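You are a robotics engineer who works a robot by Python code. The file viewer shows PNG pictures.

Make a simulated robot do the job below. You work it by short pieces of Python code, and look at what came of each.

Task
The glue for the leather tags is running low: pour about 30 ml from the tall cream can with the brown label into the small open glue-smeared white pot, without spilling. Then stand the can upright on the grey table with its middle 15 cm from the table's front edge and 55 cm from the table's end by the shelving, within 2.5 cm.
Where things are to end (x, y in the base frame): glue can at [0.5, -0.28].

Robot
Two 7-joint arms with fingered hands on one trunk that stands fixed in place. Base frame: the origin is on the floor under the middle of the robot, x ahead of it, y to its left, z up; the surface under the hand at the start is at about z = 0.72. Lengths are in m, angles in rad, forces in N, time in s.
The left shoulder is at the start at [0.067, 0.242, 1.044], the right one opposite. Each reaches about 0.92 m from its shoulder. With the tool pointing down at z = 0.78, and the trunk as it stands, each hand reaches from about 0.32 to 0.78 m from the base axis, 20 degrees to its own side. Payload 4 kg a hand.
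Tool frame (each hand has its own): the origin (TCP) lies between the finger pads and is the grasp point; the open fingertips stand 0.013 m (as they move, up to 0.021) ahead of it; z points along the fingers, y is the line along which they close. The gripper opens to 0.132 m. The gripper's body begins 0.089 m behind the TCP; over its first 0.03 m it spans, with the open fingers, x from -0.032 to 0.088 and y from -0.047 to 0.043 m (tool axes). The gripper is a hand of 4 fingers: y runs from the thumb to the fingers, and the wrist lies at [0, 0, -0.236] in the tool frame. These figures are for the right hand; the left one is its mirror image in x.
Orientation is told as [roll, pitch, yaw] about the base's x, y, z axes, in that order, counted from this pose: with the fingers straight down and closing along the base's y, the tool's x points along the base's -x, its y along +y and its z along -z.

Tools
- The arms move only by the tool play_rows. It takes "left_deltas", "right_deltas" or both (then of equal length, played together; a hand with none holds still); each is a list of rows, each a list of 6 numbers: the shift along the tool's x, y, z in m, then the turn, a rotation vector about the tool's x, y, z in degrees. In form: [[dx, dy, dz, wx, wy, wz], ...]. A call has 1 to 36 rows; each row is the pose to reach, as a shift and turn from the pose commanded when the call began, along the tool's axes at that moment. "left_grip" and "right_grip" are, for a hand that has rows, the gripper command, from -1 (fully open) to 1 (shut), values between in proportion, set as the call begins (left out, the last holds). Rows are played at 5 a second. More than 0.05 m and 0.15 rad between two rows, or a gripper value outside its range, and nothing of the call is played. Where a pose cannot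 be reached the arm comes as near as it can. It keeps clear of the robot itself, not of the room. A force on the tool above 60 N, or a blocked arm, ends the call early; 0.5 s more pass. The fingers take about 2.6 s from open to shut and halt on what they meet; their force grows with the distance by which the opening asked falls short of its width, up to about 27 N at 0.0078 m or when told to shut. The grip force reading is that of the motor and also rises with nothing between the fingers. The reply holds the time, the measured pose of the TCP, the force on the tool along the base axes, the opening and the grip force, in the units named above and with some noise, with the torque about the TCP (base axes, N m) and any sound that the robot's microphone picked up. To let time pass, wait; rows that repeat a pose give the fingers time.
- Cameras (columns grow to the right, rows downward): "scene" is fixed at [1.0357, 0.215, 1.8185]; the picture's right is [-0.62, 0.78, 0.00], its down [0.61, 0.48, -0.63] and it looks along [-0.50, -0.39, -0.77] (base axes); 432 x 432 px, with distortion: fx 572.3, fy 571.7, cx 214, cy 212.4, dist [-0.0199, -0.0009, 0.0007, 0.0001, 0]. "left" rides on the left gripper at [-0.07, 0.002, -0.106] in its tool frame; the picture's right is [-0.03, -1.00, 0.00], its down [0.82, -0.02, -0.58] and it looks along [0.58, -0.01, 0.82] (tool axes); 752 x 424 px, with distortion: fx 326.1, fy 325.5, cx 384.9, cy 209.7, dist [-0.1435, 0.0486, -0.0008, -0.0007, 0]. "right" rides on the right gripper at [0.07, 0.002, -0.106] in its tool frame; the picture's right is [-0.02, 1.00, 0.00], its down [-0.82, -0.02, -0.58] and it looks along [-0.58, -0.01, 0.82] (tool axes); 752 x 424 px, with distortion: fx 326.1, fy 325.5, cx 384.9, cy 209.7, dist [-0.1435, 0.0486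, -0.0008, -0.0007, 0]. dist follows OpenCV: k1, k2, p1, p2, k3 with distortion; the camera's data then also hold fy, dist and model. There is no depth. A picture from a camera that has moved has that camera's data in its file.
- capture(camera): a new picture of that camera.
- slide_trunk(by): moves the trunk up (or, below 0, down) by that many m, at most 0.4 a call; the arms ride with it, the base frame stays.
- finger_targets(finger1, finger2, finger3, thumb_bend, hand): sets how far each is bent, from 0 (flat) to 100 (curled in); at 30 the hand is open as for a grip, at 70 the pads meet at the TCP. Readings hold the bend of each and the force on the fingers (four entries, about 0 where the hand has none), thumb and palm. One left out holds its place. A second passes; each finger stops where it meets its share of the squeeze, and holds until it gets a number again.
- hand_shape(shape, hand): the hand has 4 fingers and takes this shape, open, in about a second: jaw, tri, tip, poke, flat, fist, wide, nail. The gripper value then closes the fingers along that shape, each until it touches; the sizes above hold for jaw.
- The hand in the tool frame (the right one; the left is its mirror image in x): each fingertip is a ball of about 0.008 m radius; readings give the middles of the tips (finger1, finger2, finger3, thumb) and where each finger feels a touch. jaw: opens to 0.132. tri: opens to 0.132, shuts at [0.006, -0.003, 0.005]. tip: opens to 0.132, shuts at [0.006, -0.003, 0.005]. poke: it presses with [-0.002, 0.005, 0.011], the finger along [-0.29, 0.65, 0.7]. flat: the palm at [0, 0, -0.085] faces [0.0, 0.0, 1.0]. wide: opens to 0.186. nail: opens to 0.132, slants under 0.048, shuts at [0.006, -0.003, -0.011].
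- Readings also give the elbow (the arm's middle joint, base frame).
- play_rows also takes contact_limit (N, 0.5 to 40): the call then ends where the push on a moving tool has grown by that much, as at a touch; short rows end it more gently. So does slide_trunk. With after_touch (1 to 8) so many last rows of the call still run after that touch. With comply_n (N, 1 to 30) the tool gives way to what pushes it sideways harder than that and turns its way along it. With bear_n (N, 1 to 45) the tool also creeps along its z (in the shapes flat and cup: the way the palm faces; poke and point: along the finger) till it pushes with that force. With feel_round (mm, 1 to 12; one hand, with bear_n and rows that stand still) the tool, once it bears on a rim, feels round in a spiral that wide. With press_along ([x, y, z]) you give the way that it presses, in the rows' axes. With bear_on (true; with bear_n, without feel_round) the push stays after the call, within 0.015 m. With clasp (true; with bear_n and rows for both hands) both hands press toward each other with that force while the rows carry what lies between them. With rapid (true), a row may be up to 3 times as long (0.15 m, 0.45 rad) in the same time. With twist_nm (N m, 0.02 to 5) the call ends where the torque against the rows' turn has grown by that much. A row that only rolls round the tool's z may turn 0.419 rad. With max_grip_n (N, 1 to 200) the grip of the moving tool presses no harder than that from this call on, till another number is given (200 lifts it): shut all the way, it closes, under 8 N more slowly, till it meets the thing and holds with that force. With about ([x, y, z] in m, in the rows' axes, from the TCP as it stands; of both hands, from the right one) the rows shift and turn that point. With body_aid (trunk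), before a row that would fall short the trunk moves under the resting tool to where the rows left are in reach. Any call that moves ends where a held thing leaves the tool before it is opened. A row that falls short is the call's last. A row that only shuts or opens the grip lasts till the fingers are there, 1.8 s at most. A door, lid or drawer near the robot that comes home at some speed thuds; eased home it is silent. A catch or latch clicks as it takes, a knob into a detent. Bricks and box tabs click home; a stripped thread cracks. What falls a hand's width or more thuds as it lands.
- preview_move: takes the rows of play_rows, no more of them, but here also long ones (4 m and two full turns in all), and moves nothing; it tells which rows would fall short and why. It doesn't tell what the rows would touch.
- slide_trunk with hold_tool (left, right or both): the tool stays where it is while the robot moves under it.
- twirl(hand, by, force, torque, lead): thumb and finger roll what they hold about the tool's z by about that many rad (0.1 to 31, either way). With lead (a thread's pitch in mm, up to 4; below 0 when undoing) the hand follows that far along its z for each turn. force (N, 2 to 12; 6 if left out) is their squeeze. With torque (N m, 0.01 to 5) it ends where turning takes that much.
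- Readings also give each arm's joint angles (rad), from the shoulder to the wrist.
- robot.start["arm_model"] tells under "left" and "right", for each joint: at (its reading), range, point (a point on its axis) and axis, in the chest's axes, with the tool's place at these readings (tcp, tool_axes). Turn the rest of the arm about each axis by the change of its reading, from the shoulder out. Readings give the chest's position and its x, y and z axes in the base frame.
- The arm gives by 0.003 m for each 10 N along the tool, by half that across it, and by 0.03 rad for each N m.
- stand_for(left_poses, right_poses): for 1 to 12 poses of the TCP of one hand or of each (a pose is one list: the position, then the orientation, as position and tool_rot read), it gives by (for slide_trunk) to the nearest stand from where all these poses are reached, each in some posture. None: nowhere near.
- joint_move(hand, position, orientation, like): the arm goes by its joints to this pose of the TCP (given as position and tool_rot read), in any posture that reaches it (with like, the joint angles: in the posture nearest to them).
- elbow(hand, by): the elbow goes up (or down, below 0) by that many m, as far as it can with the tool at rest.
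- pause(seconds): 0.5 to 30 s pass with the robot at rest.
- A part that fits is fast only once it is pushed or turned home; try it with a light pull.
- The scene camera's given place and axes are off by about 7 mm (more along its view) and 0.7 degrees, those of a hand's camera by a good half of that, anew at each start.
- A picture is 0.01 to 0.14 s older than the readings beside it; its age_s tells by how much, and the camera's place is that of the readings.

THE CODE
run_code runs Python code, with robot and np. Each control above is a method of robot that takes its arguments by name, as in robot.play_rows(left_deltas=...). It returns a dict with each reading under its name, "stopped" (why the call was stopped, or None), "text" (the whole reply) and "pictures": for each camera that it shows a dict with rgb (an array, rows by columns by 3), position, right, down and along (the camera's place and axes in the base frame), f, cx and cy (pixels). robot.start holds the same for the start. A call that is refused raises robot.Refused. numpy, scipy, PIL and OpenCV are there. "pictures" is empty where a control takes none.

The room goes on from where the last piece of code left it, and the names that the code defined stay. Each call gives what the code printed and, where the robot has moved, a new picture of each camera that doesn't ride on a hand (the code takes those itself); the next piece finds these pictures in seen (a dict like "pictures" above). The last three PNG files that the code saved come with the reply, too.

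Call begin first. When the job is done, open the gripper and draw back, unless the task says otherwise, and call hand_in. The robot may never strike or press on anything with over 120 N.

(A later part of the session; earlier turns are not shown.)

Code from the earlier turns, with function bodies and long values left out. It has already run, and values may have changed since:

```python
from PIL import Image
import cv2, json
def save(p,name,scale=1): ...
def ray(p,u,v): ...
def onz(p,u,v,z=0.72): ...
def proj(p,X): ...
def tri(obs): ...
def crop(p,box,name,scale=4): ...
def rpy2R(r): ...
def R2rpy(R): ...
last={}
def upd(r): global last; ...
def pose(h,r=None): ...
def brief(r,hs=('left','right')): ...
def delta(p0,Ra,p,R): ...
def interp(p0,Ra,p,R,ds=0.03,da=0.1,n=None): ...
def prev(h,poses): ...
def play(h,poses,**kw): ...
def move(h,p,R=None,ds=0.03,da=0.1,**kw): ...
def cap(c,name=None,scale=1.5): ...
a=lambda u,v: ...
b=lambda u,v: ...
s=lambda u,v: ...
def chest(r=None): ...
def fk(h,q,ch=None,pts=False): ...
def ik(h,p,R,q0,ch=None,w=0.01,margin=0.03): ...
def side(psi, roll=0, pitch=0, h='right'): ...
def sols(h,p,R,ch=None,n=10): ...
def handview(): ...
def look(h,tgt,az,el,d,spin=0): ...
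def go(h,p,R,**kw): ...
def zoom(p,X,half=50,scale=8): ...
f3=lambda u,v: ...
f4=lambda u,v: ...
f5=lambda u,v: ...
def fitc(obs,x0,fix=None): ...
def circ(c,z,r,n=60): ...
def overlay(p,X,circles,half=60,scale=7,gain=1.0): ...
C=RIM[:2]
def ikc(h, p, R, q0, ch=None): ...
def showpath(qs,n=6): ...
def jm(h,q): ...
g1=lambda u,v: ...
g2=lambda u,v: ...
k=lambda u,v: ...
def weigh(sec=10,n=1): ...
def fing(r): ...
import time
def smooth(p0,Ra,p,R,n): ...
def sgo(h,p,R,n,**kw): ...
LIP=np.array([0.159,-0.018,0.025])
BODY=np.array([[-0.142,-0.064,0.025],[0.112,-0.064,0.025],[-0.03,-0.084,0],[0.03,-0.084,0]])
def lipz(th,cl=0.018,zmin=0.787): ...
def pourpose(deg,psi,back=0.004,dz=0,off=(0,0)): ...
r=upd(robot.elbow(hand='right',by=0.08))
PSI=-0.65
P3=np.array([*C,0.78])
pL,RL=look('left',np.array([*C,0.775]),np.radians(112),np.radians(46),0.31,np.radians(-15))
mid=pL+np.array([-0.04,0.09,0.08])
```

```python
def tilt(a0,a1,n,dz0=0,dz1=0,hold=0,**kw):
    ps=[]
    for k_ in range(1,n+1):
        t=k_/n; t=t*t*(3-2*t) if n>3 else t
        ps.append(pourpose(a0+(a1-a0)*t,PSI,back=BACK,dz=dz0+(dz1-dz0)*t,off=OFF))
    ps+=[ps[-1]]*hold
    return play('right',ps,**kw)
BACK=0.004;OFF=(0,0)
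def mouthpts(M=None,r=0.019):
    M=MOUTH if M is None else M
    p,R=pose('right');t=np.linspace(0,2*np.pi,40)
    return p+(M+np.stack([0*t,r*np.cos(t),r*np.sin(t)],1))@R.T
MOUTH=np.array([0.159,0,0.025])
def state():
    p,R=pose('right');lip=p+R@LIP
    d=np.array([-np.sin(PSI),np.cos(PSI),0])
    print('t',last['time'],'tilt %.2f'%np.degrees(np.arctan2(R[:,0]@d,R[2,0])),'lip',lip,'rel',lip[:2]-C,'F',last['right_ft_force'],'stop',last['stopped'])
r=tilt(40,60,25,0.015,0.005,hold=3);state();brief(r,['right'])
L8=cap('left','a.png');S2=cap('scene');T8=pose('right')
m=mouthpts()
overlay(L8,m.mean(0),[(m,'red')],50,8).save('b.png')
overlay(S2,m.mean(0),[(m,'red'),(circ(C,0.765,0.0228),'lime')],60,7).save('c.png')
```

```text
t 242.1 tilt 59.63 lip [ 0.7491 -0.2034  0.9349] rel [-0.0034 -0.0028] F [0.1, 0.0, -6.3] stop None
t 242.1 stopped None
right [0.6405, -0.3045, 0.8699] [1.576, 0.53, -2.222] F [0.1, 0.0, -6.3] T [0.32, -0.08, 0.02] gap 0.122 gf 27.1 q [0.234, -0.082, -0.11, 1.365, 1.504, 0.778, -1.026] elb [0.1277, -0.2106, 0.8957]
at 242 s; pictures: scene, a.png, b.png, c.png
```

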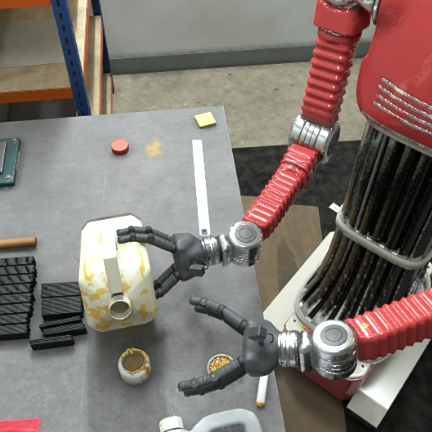

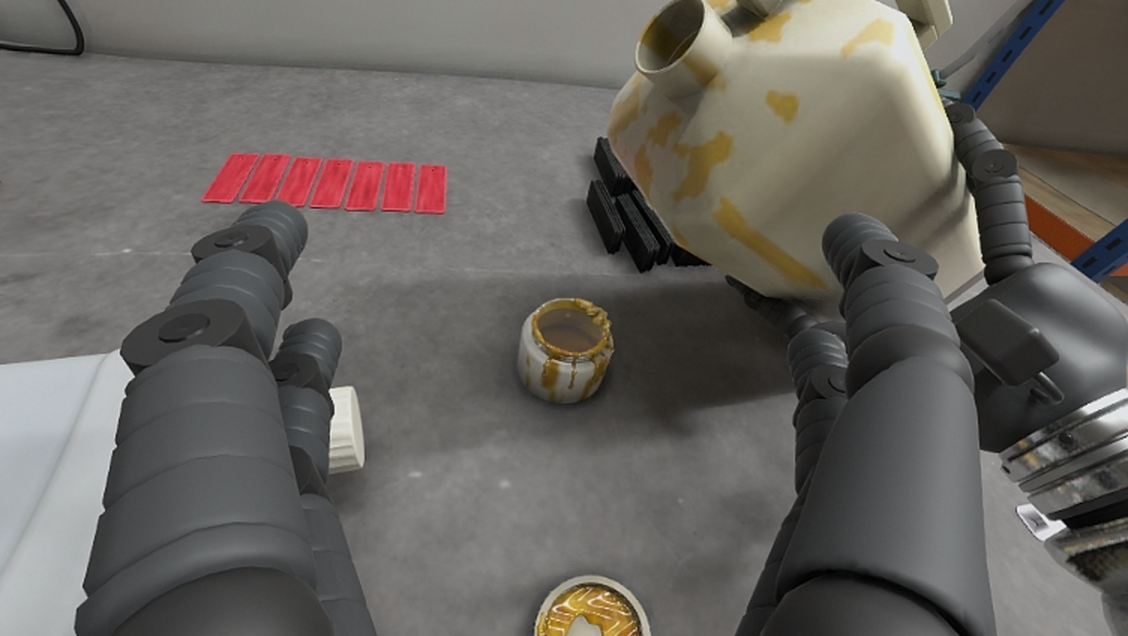

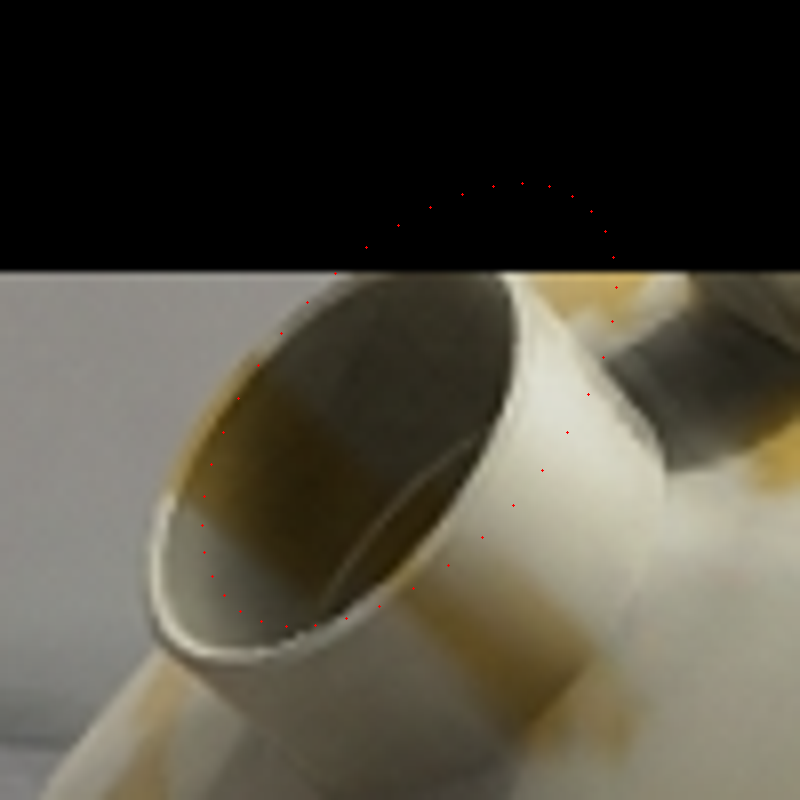

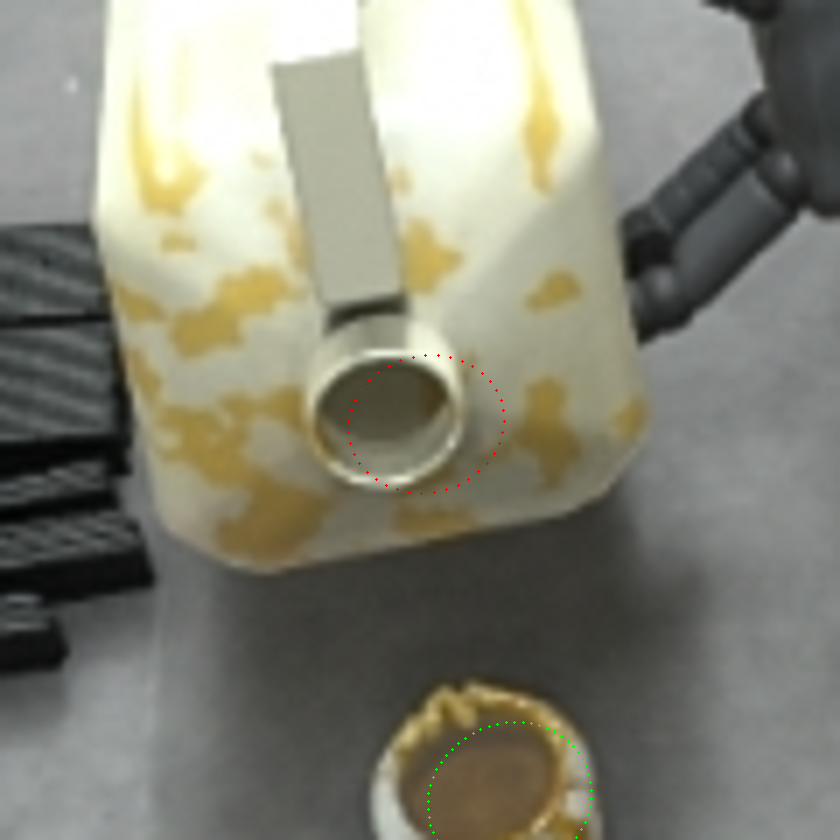

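```python
V=[]
for az,el,dd in ((112,30,0.33),(85,38,0.36)):
    p,R=look('left',np.array([*C,0.86]),np.radians(az),np.radians(el),dd,np.radians(-15 if az>100 else -50));print(p)
    if go('left',p,R):
        upd(robot.pause(seconds=0.5)); V.append((cap('left'),pose('right')))
m=mouthpts();row=[];row2=[];OO=[]
for p_,_ in V:
    im=overlay(p_,m.mean(0),[(m,'red')],40,8);row.append(np.array(im))
    row2.append(np.array(overlay(p_,[*C,0.765],[(circ(C,0.765,0.0228),'lime')],40,8,1.3)))
    OO.append((zoom(p_,m.mean(0),40,8)[1],zoom(p_,[*C,0.765],40,8)[1]))
Image.fromarray(np.hstack(row)).save('a.png');Image.fromarray(np.hstack(row2)).save('b.png')
```

```text
[ 0.6874 -0.0388  0.9653]
t 243.3 stopped None
left [0.6881, -0.0389, 0.9646] [-1.916, -1.358, 0.871] F [1.0, -0.1, -1.6] T [0.01, 0.0, 0.02] gap 0.1322 gf 0.1 q [0.689, 0.155, -0.592, 1.079, -1.012, 0.613, -3.026] elb [0.2625, 0.28, 0.969]
[ 0.7708 -0.0193  1.0063]
t 245.5 stopped None
left [0.7702, -0.0192, 1.0058] [-1.223, -0.899, 0.101] F [1.0, -0.4, 0.0] T [0.02, -0.01, -0.01] gap 0.1322 gf 0.0 q [1.216, 0.049, -0.798, 0.374, -1.004, 0.96, -2.508] elb [0.3643, 0.2389, 1.1203]
at 246 s; pictures: scene, a.png, b.png
```

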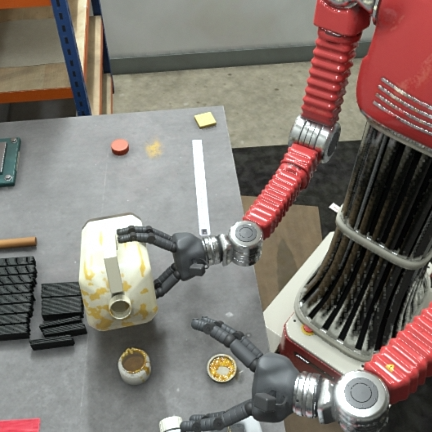

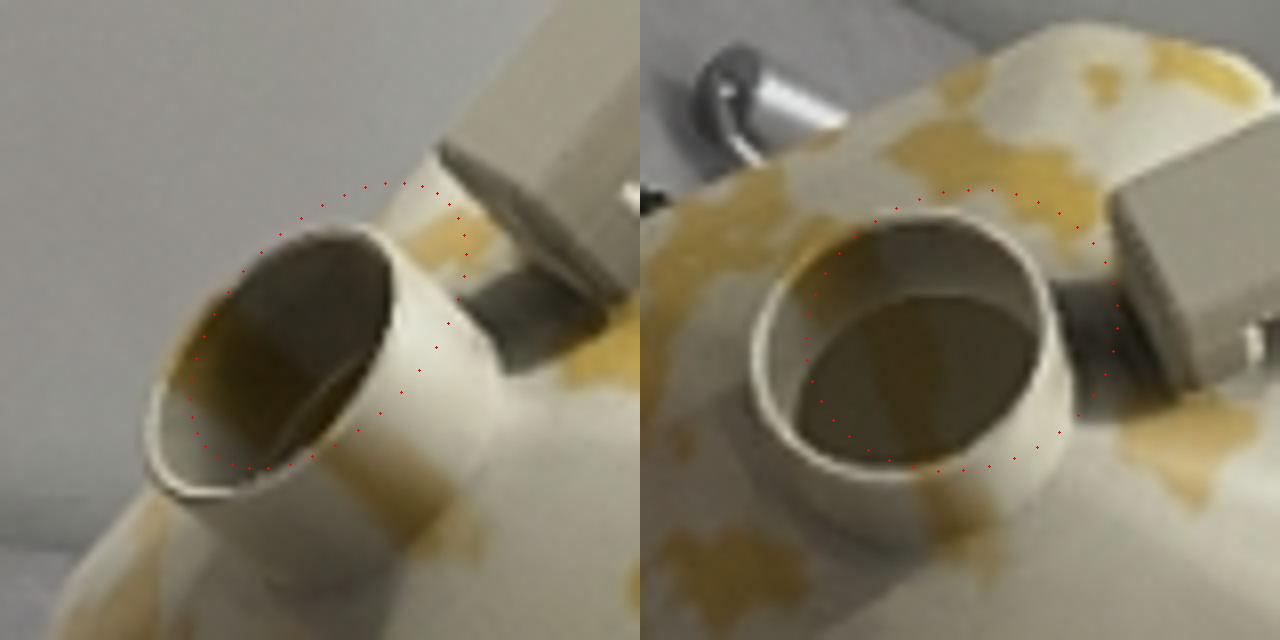

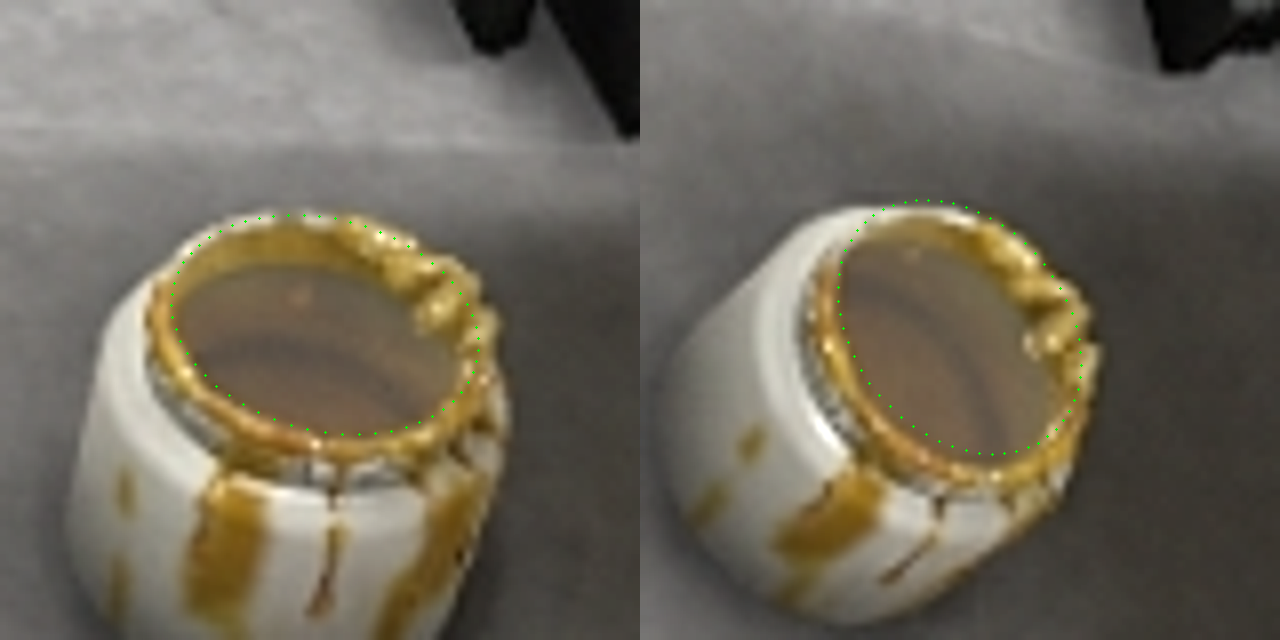

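```python
oa,ob=OO[0][0],OO[1][0]
o8=zoom(L8,m.mean(0),50,8)[1]
obs=[(V[0][0],oa[0]+271/8-.44,oa[1]+362/8-.44),(V[1][0],ob[0]+(904-640)/8-.44,ob[1]+344/8-.44),(L8,o8[0]+336/8-.44,o8[1]+455/8-.44)]
X,e=tri(obs);p,R=pose('right');print(X,e,R.T@(X-p))
os_=zoom(S2,m.mean(0),60,7)[1]
so=(S2,os_[0]+(385+30)/7-.43,os_[1]+(416+20)/7-.43)
X2,e=tri(obs+[so]);print(X2,e,R.T@(X2-p))
go('left',pL+[0,0.02,0.03],RL);go('left',pL,RL,ds=0.015)
```

```text
[ 0.7448 -0.2059  0.9466] [0.0005, 0.0004, 0.0009] [ 0.1613 -0.0066  0.0248]
[ 0.7453 -0.211   0.9455] [0.0016, 0.0017, 0.0013, 0.0024] [ 0.1575 -0.0057  0.0283]
t 247.5 stopped None
left [0.7066, -0.0648, 0.9404] [-0.691, -1.314, -0.326] F [-0.4, -0.1, 0.8] T [-0.04, 0.01, -0.01] gap 0.1322 gf 0.1 q [0.88, 0.209, -0.902, 1.042, -1.236, 0.471, -2.632] elb [0.3051, 0.2906, 1.02]
t 248.5 stopped None
left [0.7057, -0.086, 0.9101] [-0.661, -1.317, -0.36] F [-0.5, -0.2, 0.1] T [0.02, 0.02, -0.01] gap 0.1322 gf 0.1 q [0.852, 0.113, -0.845, 0.909, -1.201, 0.499, -2.793] elb [0.3015, 0.2561, 1.0029]
at 249 s; pictures: scene
```

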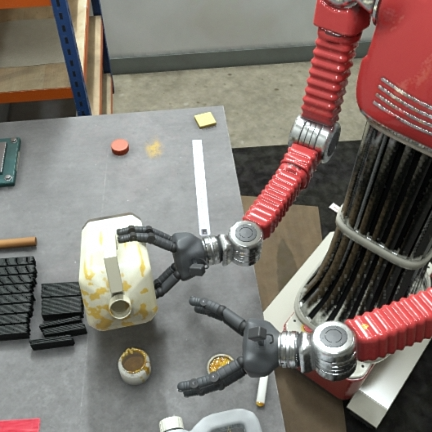

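```python
BACK=0.013
MOUTH=np.array([0.161,-0.006,0.025])
def snap(half=75,scale=3,dz=0.03):
    p_=cap('left');return p_,np.array(zoom(p_,[*C,0.765+dz],half,scale)[0])
ims=[]
for a0,a1 in ((60,65),(65,70),(70,75)):
    r=tilt(a0,a1,10,0.005,0.003,hold=5);state()
    p_,im=snap(110,2,0.06);ims.append(im)
Image.fromarray(np.hstack(ims)).save('a.png');save(p_,'b.png',1.5)
m=mouthpts();overlay(p_,m.mean(0),[(m,'red')],50,8).save('c.png')
```

```text
t 251.6 tilt 65.42 lip [ 0.7447 -0.2114  0.9073] rel [-0.0078 -0.0108] F [0.7, 0.4, -5.2] stop None
t 254.7 tilt 69.83 lip [ 0.7466 -0.21    0.8896] rel [-0.0059 -0.0094] F [0.5, -0.1, -6.0] stop None
t 257.8 tilt 74.82 lip [ 0.7451 -0.2122  0.8622] rel [-0.0074 -0.0115] F [-0.1, -0.2, -5.4] stop None
at 258 s; pictures: scene, a.png, b.png, c.png
```

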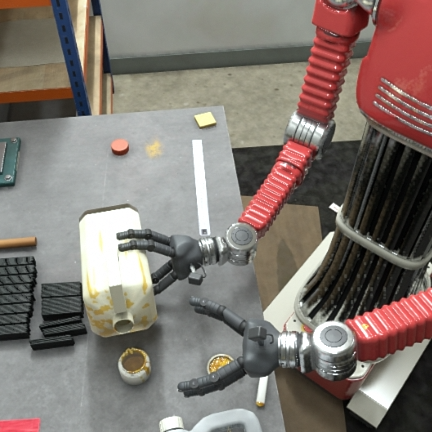

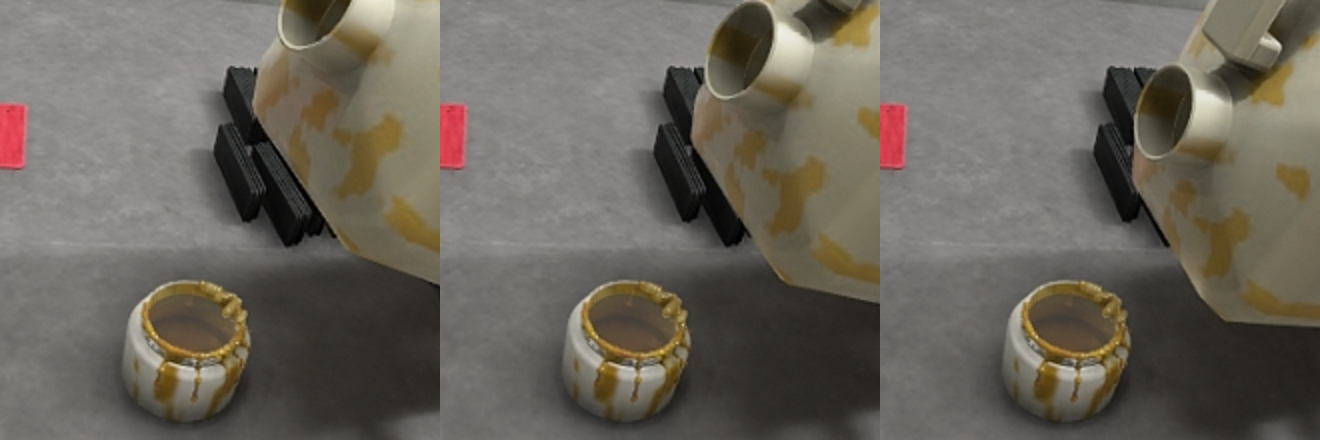

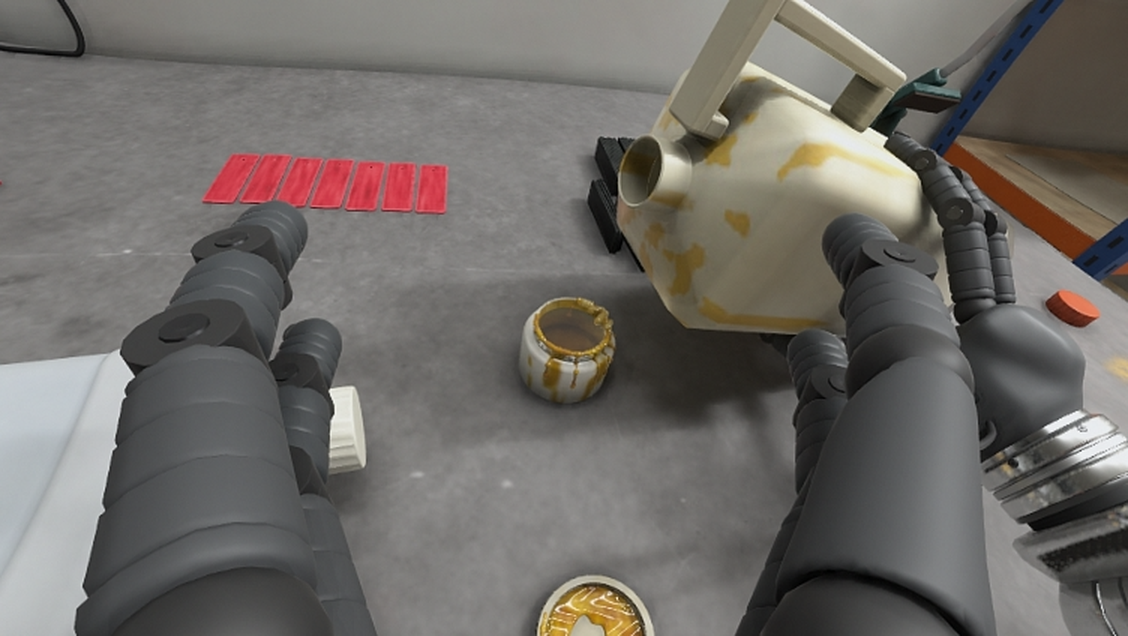

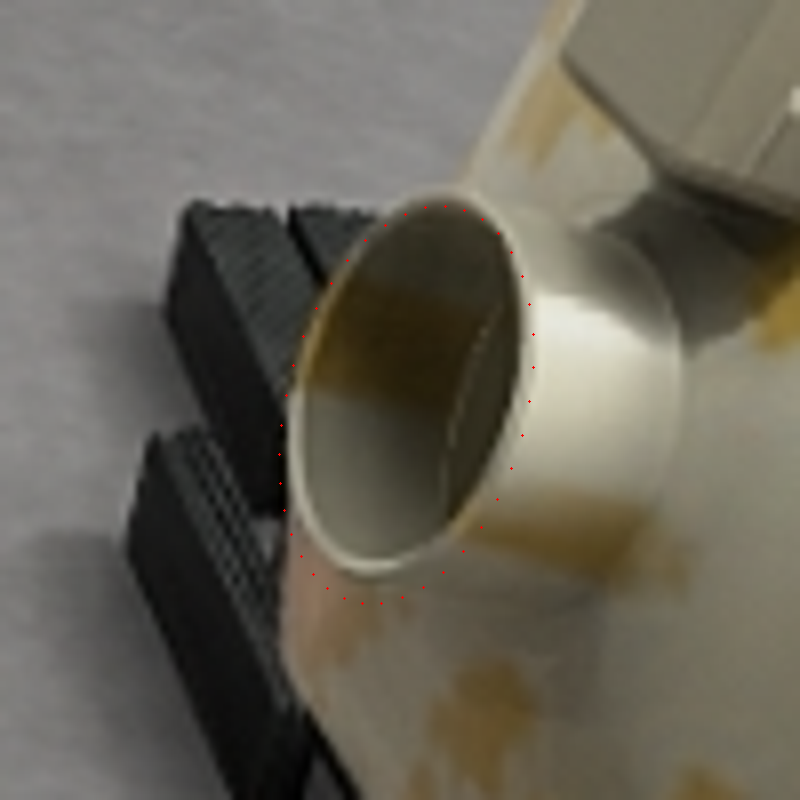

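```python
zt=np.array([np.cos(PSI),np.sin(PSI)])
OFF=tuple(-0.002*zt)
ANG=75.; DZ=0.003
CMD=pourpose(75,PSI,back=0.013,dz=0.003)
def cmdplay(ps,**kw):
    global CMD
    r=upd(robot.play_rows(right_deltas=[delta(*CMD,p,R) for p,R in ps],**kw));CMD=ps[-1];return r
def backf(a):  # lip set back from the pot's middle: more when it is high
    return float(np.interp(lipz(np.radians(a)),[0.787,0.86],[0.008,0.013]))
def PP(a): return pourpose(a,PSI,back=backf(a)+BX,dz=DZ,off=OFF)
BX=0.0
def goto(a,n=1,hold=0,**kw):
    global ANG
    ps=[PP(ANG+(a-ANG)*k_/n) for k_ in range(1,n+1)];ps+=[ps[-1]]*hold
    ANG=a;return cmdplay(ps,**kw)
def mtilt():
    p,R=pose('right');d=np.array([-np.sin(PSI),np.cos(PSI),0]);return np.degrees(np.arctan2(R[:,0]@d,R[2,0]))
pw=cap('left')
mask=np.zeros(pw['rgb'].shape[:2],np.uint8);cv2.fillPoly(mask,[proj(pw,circ(C,0.765,0.019)).round().astype(np.int32)],1);mask=mask>0
def score(p1,p0):
    A=cv2.GaussianBlur(p1['rgb'].astype(np.float32),(0,0),0.8)[mask];B=cv2.GaussianBlur(p0['rgb'].astype(np.float32),(0,0),0.8)[mask]
    g=np.median(A.sum(1)/B.sum(1));D=np.abs(A-g*B).max(1)
    return float(np.sort(D)[-8]),float(g)
LOG=[]
def creep(a1,step=0.5,thr=12,hold=2):
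    prevp=cap('left');hist=[prevp]
    while ANG<a1-1e-6:
        r=goto(ANG+step,1,hold)
        p_=cap('left');sc,g=score(p_,hist[max(0,len(hist)-2)]);hist.append(p_)
        LOG.append((r['time'],ANG,mtilt(),sc,p_));print('%.1f/%.1f:%.0f'%(ANG,mtilt(),sc),end=' ')
        snd=[l for l in r['text'].split('\n') if 'sound' in l or 'reach' in l]
        if sc>thr or r['stopped'] or snd or last['right_ft_force'][2]>-2.5:
            print('\nTRIGGER',sc,g,r['stopped'],snd);goto(ANG-4,3,2);return True
    return False
def sheet(ps,name,half=50,scale=4,dz=0.015,cols=4,gain=1.3):
    ims=[np.clip(np.array(zoom(p_,[*C,0.765+dz],half,scale)[0])*gain,0,255).astype(np.uint8) for p_ in ps]
    while len(ims)%cols: ims.append(ims[0]*0)
    Image.fromarray(np.vstack([np.hstack(ims[i:i+cols]) for i in range(0,len(ims),cols)])).save(name)
creep(88);print();state()
sheet([l[4] for l in LOG[-4:]],'a.png');cap('left','b.png')
```

```text
75.5/75.7:6 76.0/75.7:6 76.5/76.6:6 77.0/76.9:5 77.5/77.6:3 78.0/78.0:5 78.5/78.3:3 79.0/79.1:6 79.5/79.5:6 80.0/80.3:4 80.5/80.3:5 81.0/81.2:5 81.5/81.5:6 82.0/82.0:5 82.5/82.6:3 83.0/83.1:4 83.5/83.6:4 84.0/84.0:5 84.5/84.7:5 85.0/85.1:5 85.5/85.8:6 86.0/86.3:7 86.5/86.8:6 87.0/87.1:5 87.5/87.8:4 88.0/87.8:5 
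t 276.3 tilt 87.77 lip [ 0.7466 -0.209   0.813 ] rel [-0.0058 -0.0083] F [0.4, -0.3, -5.6] stop None
at 276 s; pictures: scene, a.png, b.png
```

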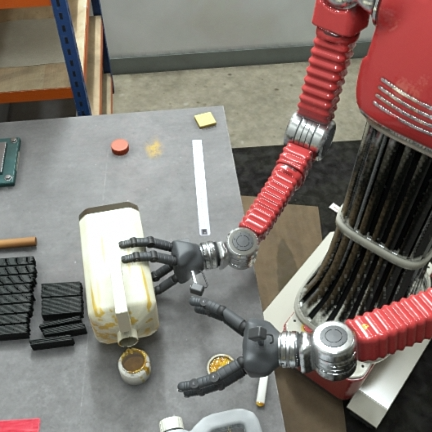

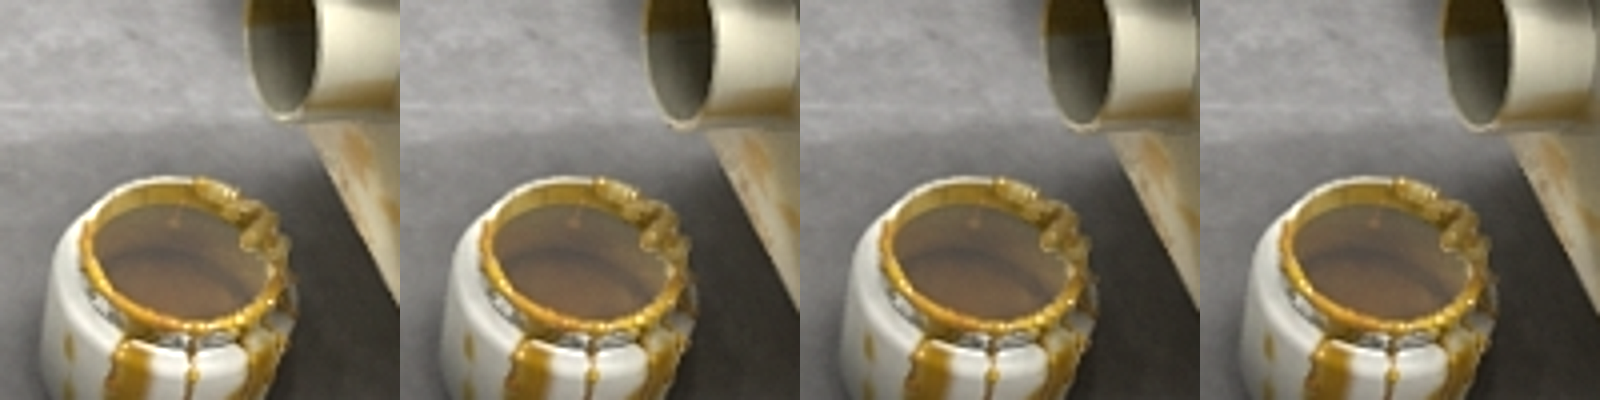

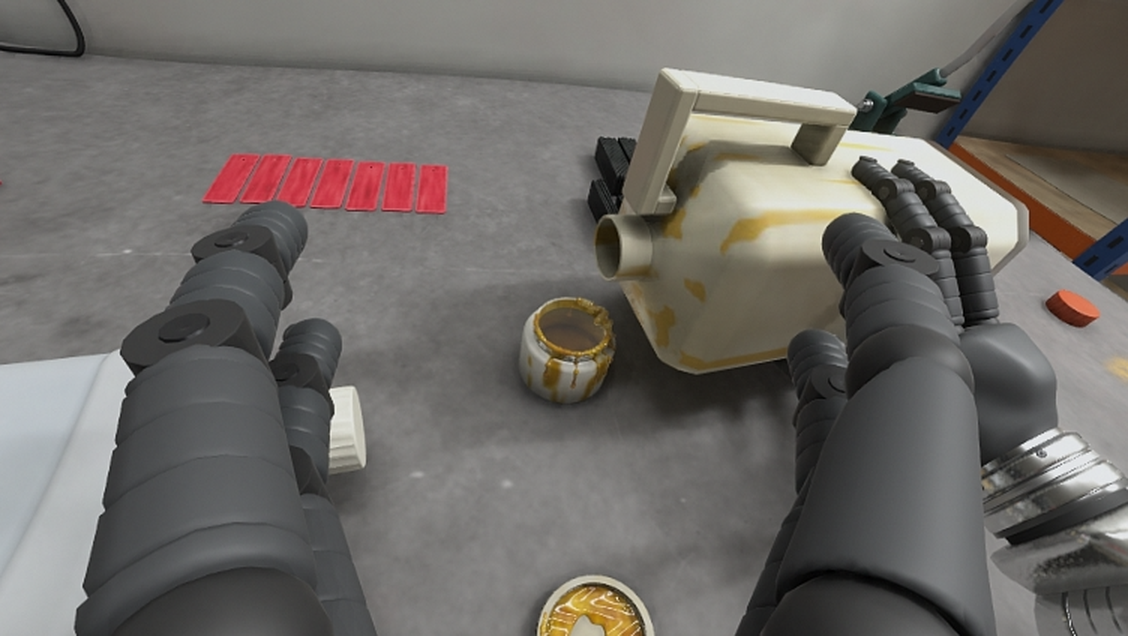

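```python
pl_=cap('left');ps_=cap('scene');m=mouthpts()
p,R=pose('right');lip=p+R@(MOUTH+[0,-0.017,0]);print(lip,lip[:2]-C)
vert=np.array([[lip[0],lip[1],z] for z in np.linspace(0.765,lip[2],12)])
ia=overlay(pl_,[*C,0.79],[(m,'red'),(circ(C,0.765,0.0228),'lime'),(vert,'cyan')],55,7,1.2)
ib=overlay(ps_,[*C,0.79],[(m,'red'),(circ(C,0.765,0.0228),'lime'),(vert,'cyan')],35,11,1.1)
Image.fromarray(np.hstack([np.array(ia),np.array(ib)])).save('a.png')
print(weigh(10,1))
```

```text
[ 0.748  -0.2072  0.8081] [-0.0045 -0.0066]
[[ 0.09  0.12 -5.82]]
at 286 s; pictures: scene, a.png
```

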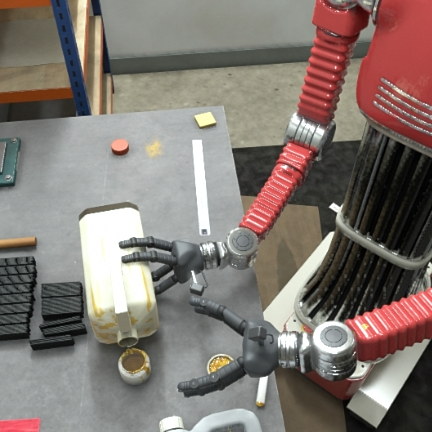

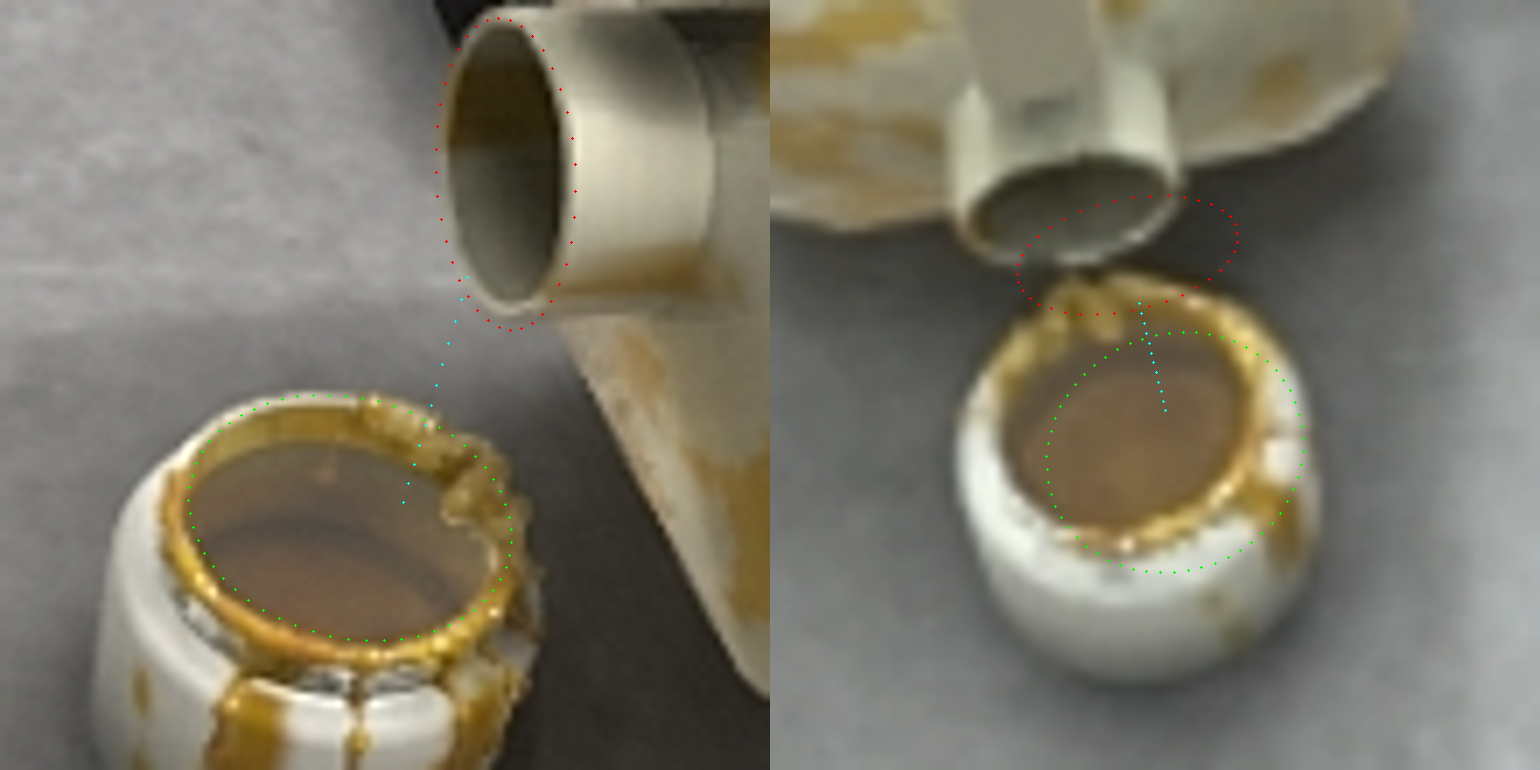

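```python
BX=-0.002
goto(88,2,2)
trig=creep(104);print();state()
sheet([l[4] for l in LOG[-7:]]+[cap('left')],'a.png')
```

```text
88.5/88.5:5 89.0/88.9:6 89.5/89.5:11 90.0/90.3:7 90.5/90.3:6 91.0/91.3:6 91.5/91.4:7 92.0/92.1:7 92.5/92.5:9 93.0/93.0:9 93.5/93.3:10 94.0/94.1:7 94.5/94.5:5 95.0/95.0:7 95.5/95.5:9 96.0/96.0:8 96.5/96.6:11 97.0/97.2:19 
TRIGGER 18.87924575805664 0.9167956113815308 None []

t 304.0 tilt 93.04 lip [ 0.7468 -0.2064  0.7987] rel [-0.0056 -0.0058] F [-0.2, 0.2, -6.7] stop None
at 305 s; pictures: scene, a.png
```

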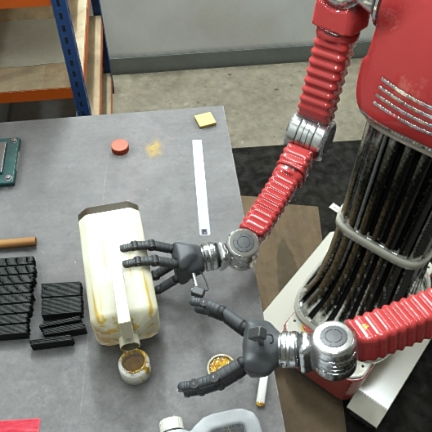

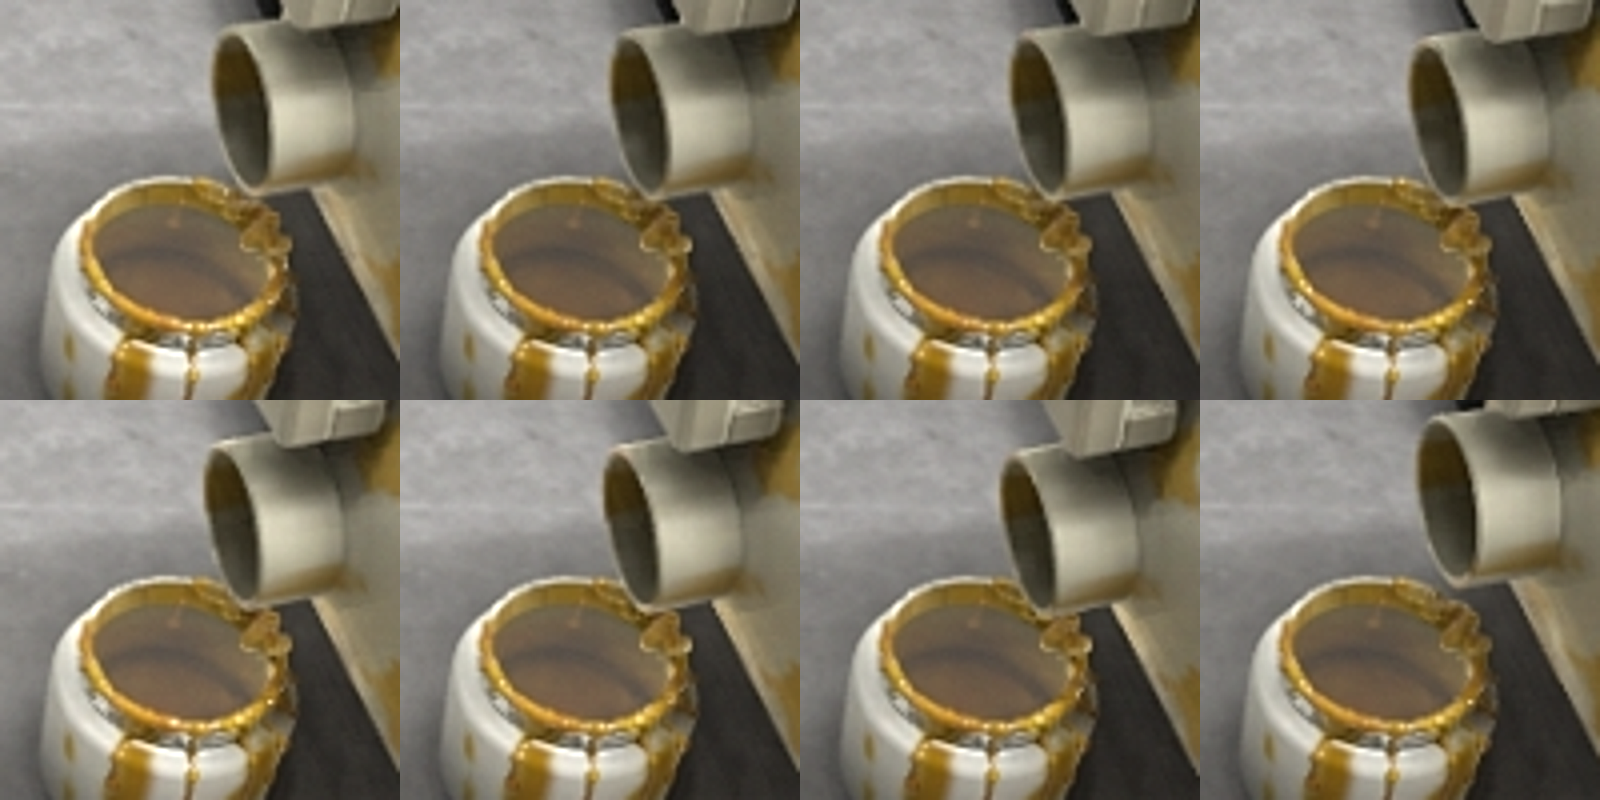

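```python
mk=np.zeros(pw['rgb'].shape[:2],np.uint8);cv2.fillPoly(mk,[proj(pw,circ(C,0.765,0.0155)).round().astype(np.int32)],1)
uc,vc=proj(pw,[*C,0.765])[0];mk[:int(vc)-6]=0;mask=mk>0;print(mask.sum())
goto(97,6,2)
trig=creep(110,thr=10);print();state()
sheet([l[4] for l in LOG[-7:]]+[cap('left')],'a.png')
```

```text
535
97.5/97.8:5 98.0/97.9:6 98.5/98.6:5 99.0/99.2:3 99.5/99.6:3 100.0/100.1:2 100.5/100.3:3 101.0/100.9:13 
TRIGGER 13.261207580566406 1.0655970573425293 None []

t 318.8 tilt 96.99 lip [ 0.7466 -0.205   0.7894] rel [-0.0059 -0.0044] F [-0.2, 0.8, -5.5] stop None
at 319 s; pictures: scene, a.png
```

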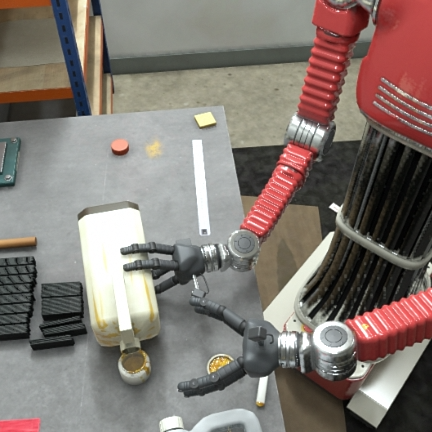

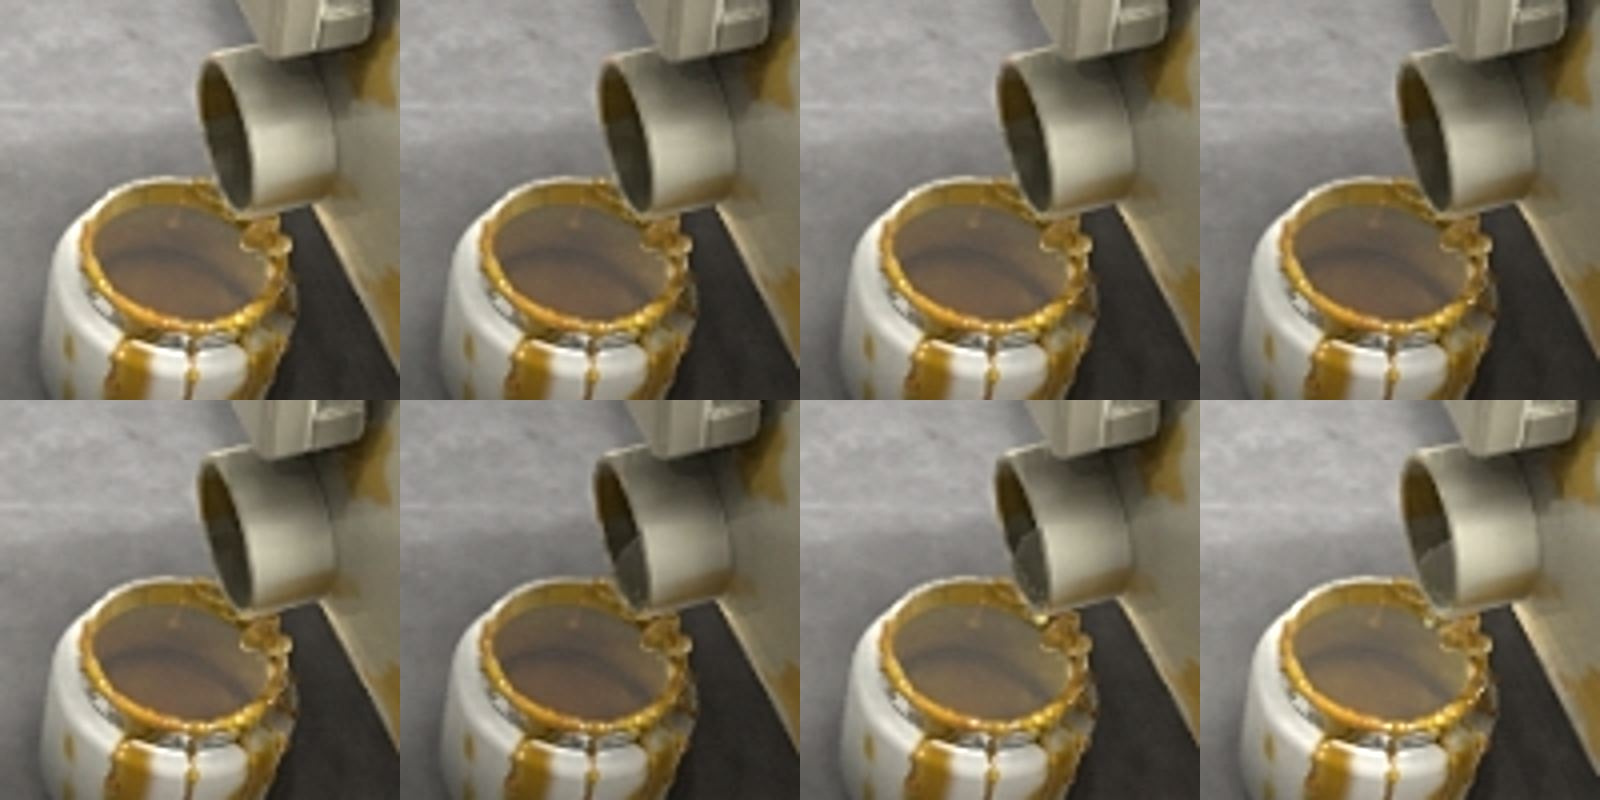

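```python
f0=cap('left')
DZ=0.003
goto(90,4,2);f1=cap('left');state()
w=weigh(30,2);print(w,w.mean(0));f2=cap('left')
sheet([LOG[-3][4],LOG[-2][4],LOG[-1][4],f0,f1,f2],'a.png',half=36,scale=7,dz=0.008,cols=3,gain=1.6)
save(f2,'b.png',1.5)
```

```text
t 324.3 tilt 90.11 lip [ 0.7464 -0.2059  0.8059] rel [-0.006  -0.0053] F [-0.4, 0.0, -5.6] stop None
[[-0.02 -0.02 -5.78]
 [-0.03 -0.03 -5.81]] [-0.025 -0.025 -5.795]
at 385 s; pictures: scene, a.png, b.png
```

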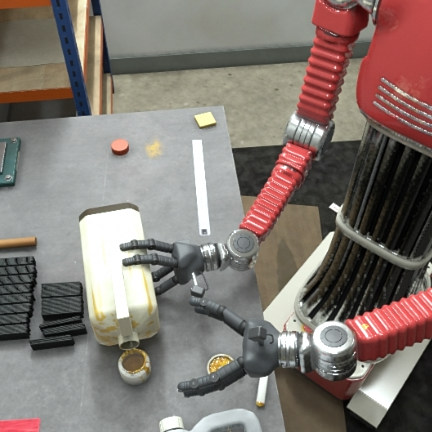

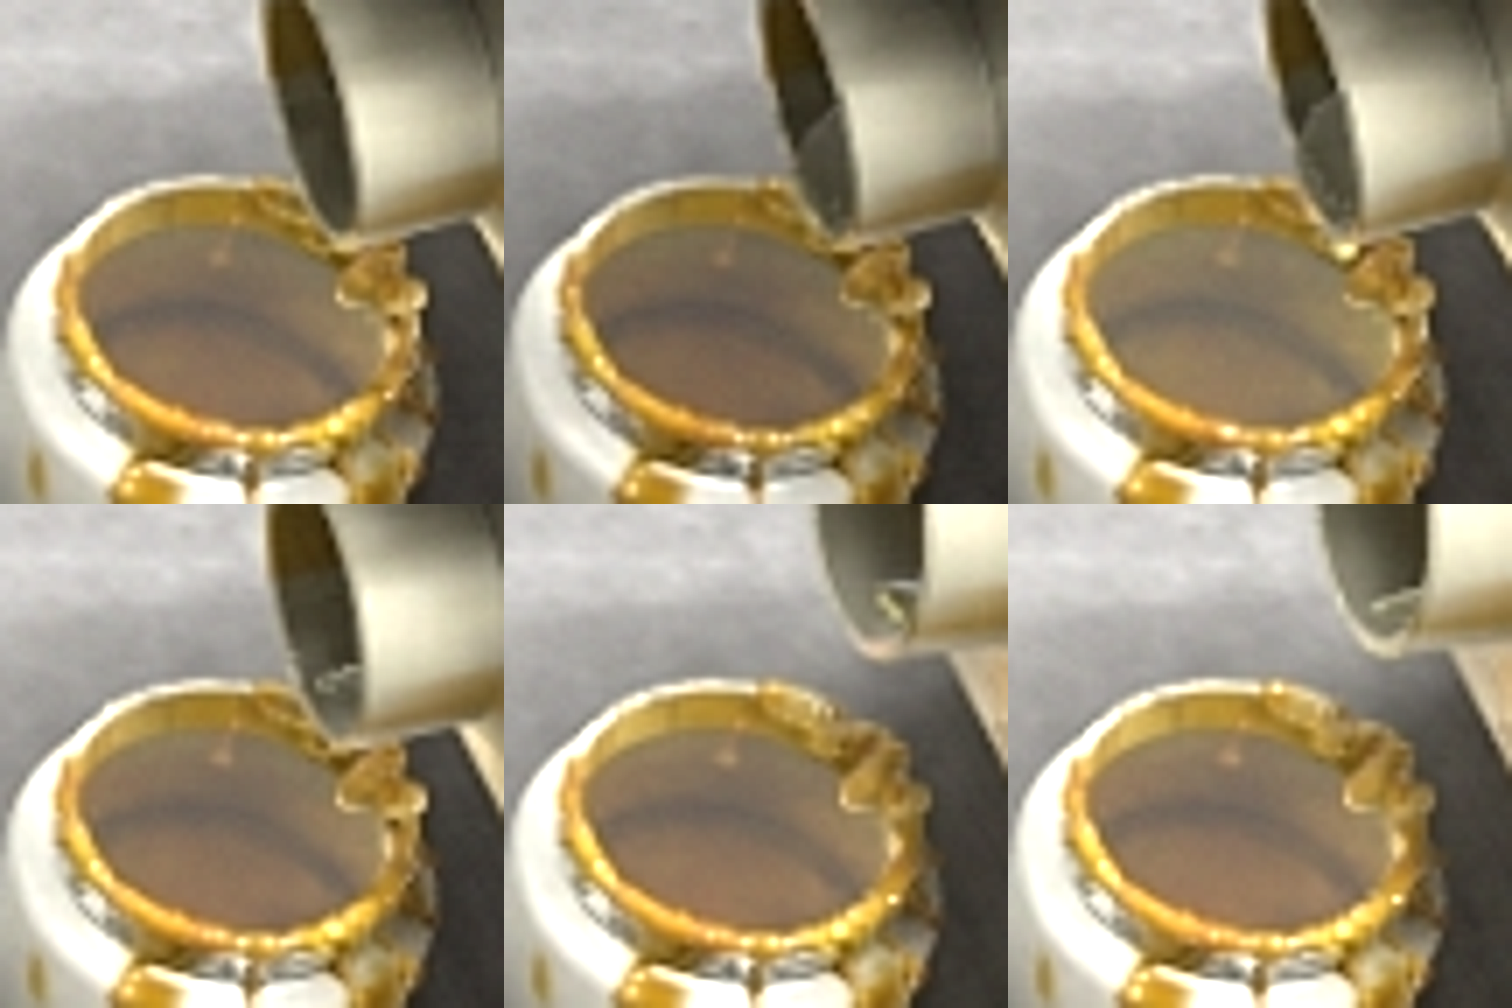

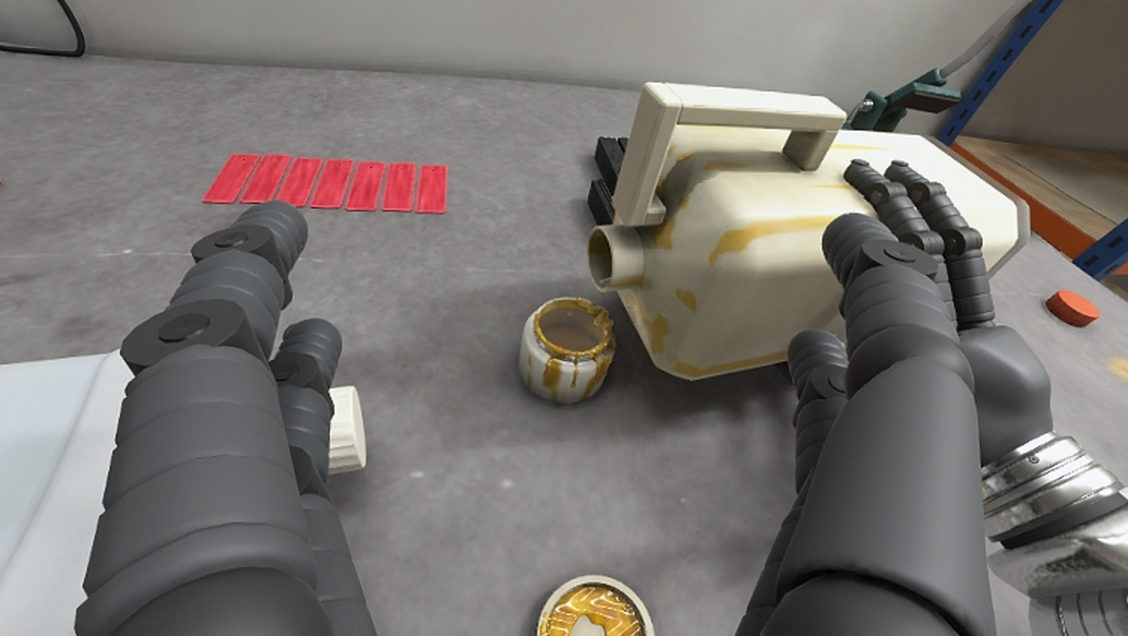

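```python
t0=time.time()
w1=np.vstack([w,weigh(30,3)]);print(w1[:,2],w1.mean(0),time.time()-t0)
F=[]
def film(n,rows=1):
    for i in range(n):
        r=goto(ANG,1,rows-1);F.append((r['time'],ANG,cap('left'),r['right_ft_force'][2]))
goto(99,8,1);film(1)
goto(100.5,3,0);film(2)
goto(101.5,2,0);film(6)
goto(96,3,0);film(2)
goto(92,3,2);film(1)
print([(f[0],f[1]) for f in F])
sheet([f[2] for f in F],'a.png',half=36,scale=5,dz=0.008,cols=4,gain=1.6)
```

```text
[-5.78 -5.81 -5.81 -5.77 -5.75] [-0.002 -0.004 -5.784] 218.88883328437805
[(477.5, 99), (479.6, 100.5), (480.5, 100.5), (482.4, 101.5), (483.3, 101.5), (484.2, 101.5), (485.1, 101.5), (486.0, 101.5), (487.0, 101.5), (489.3, 96), (490.2, 96), (492.4, 92)]
at 493 s; pictures: scene, a.png
```

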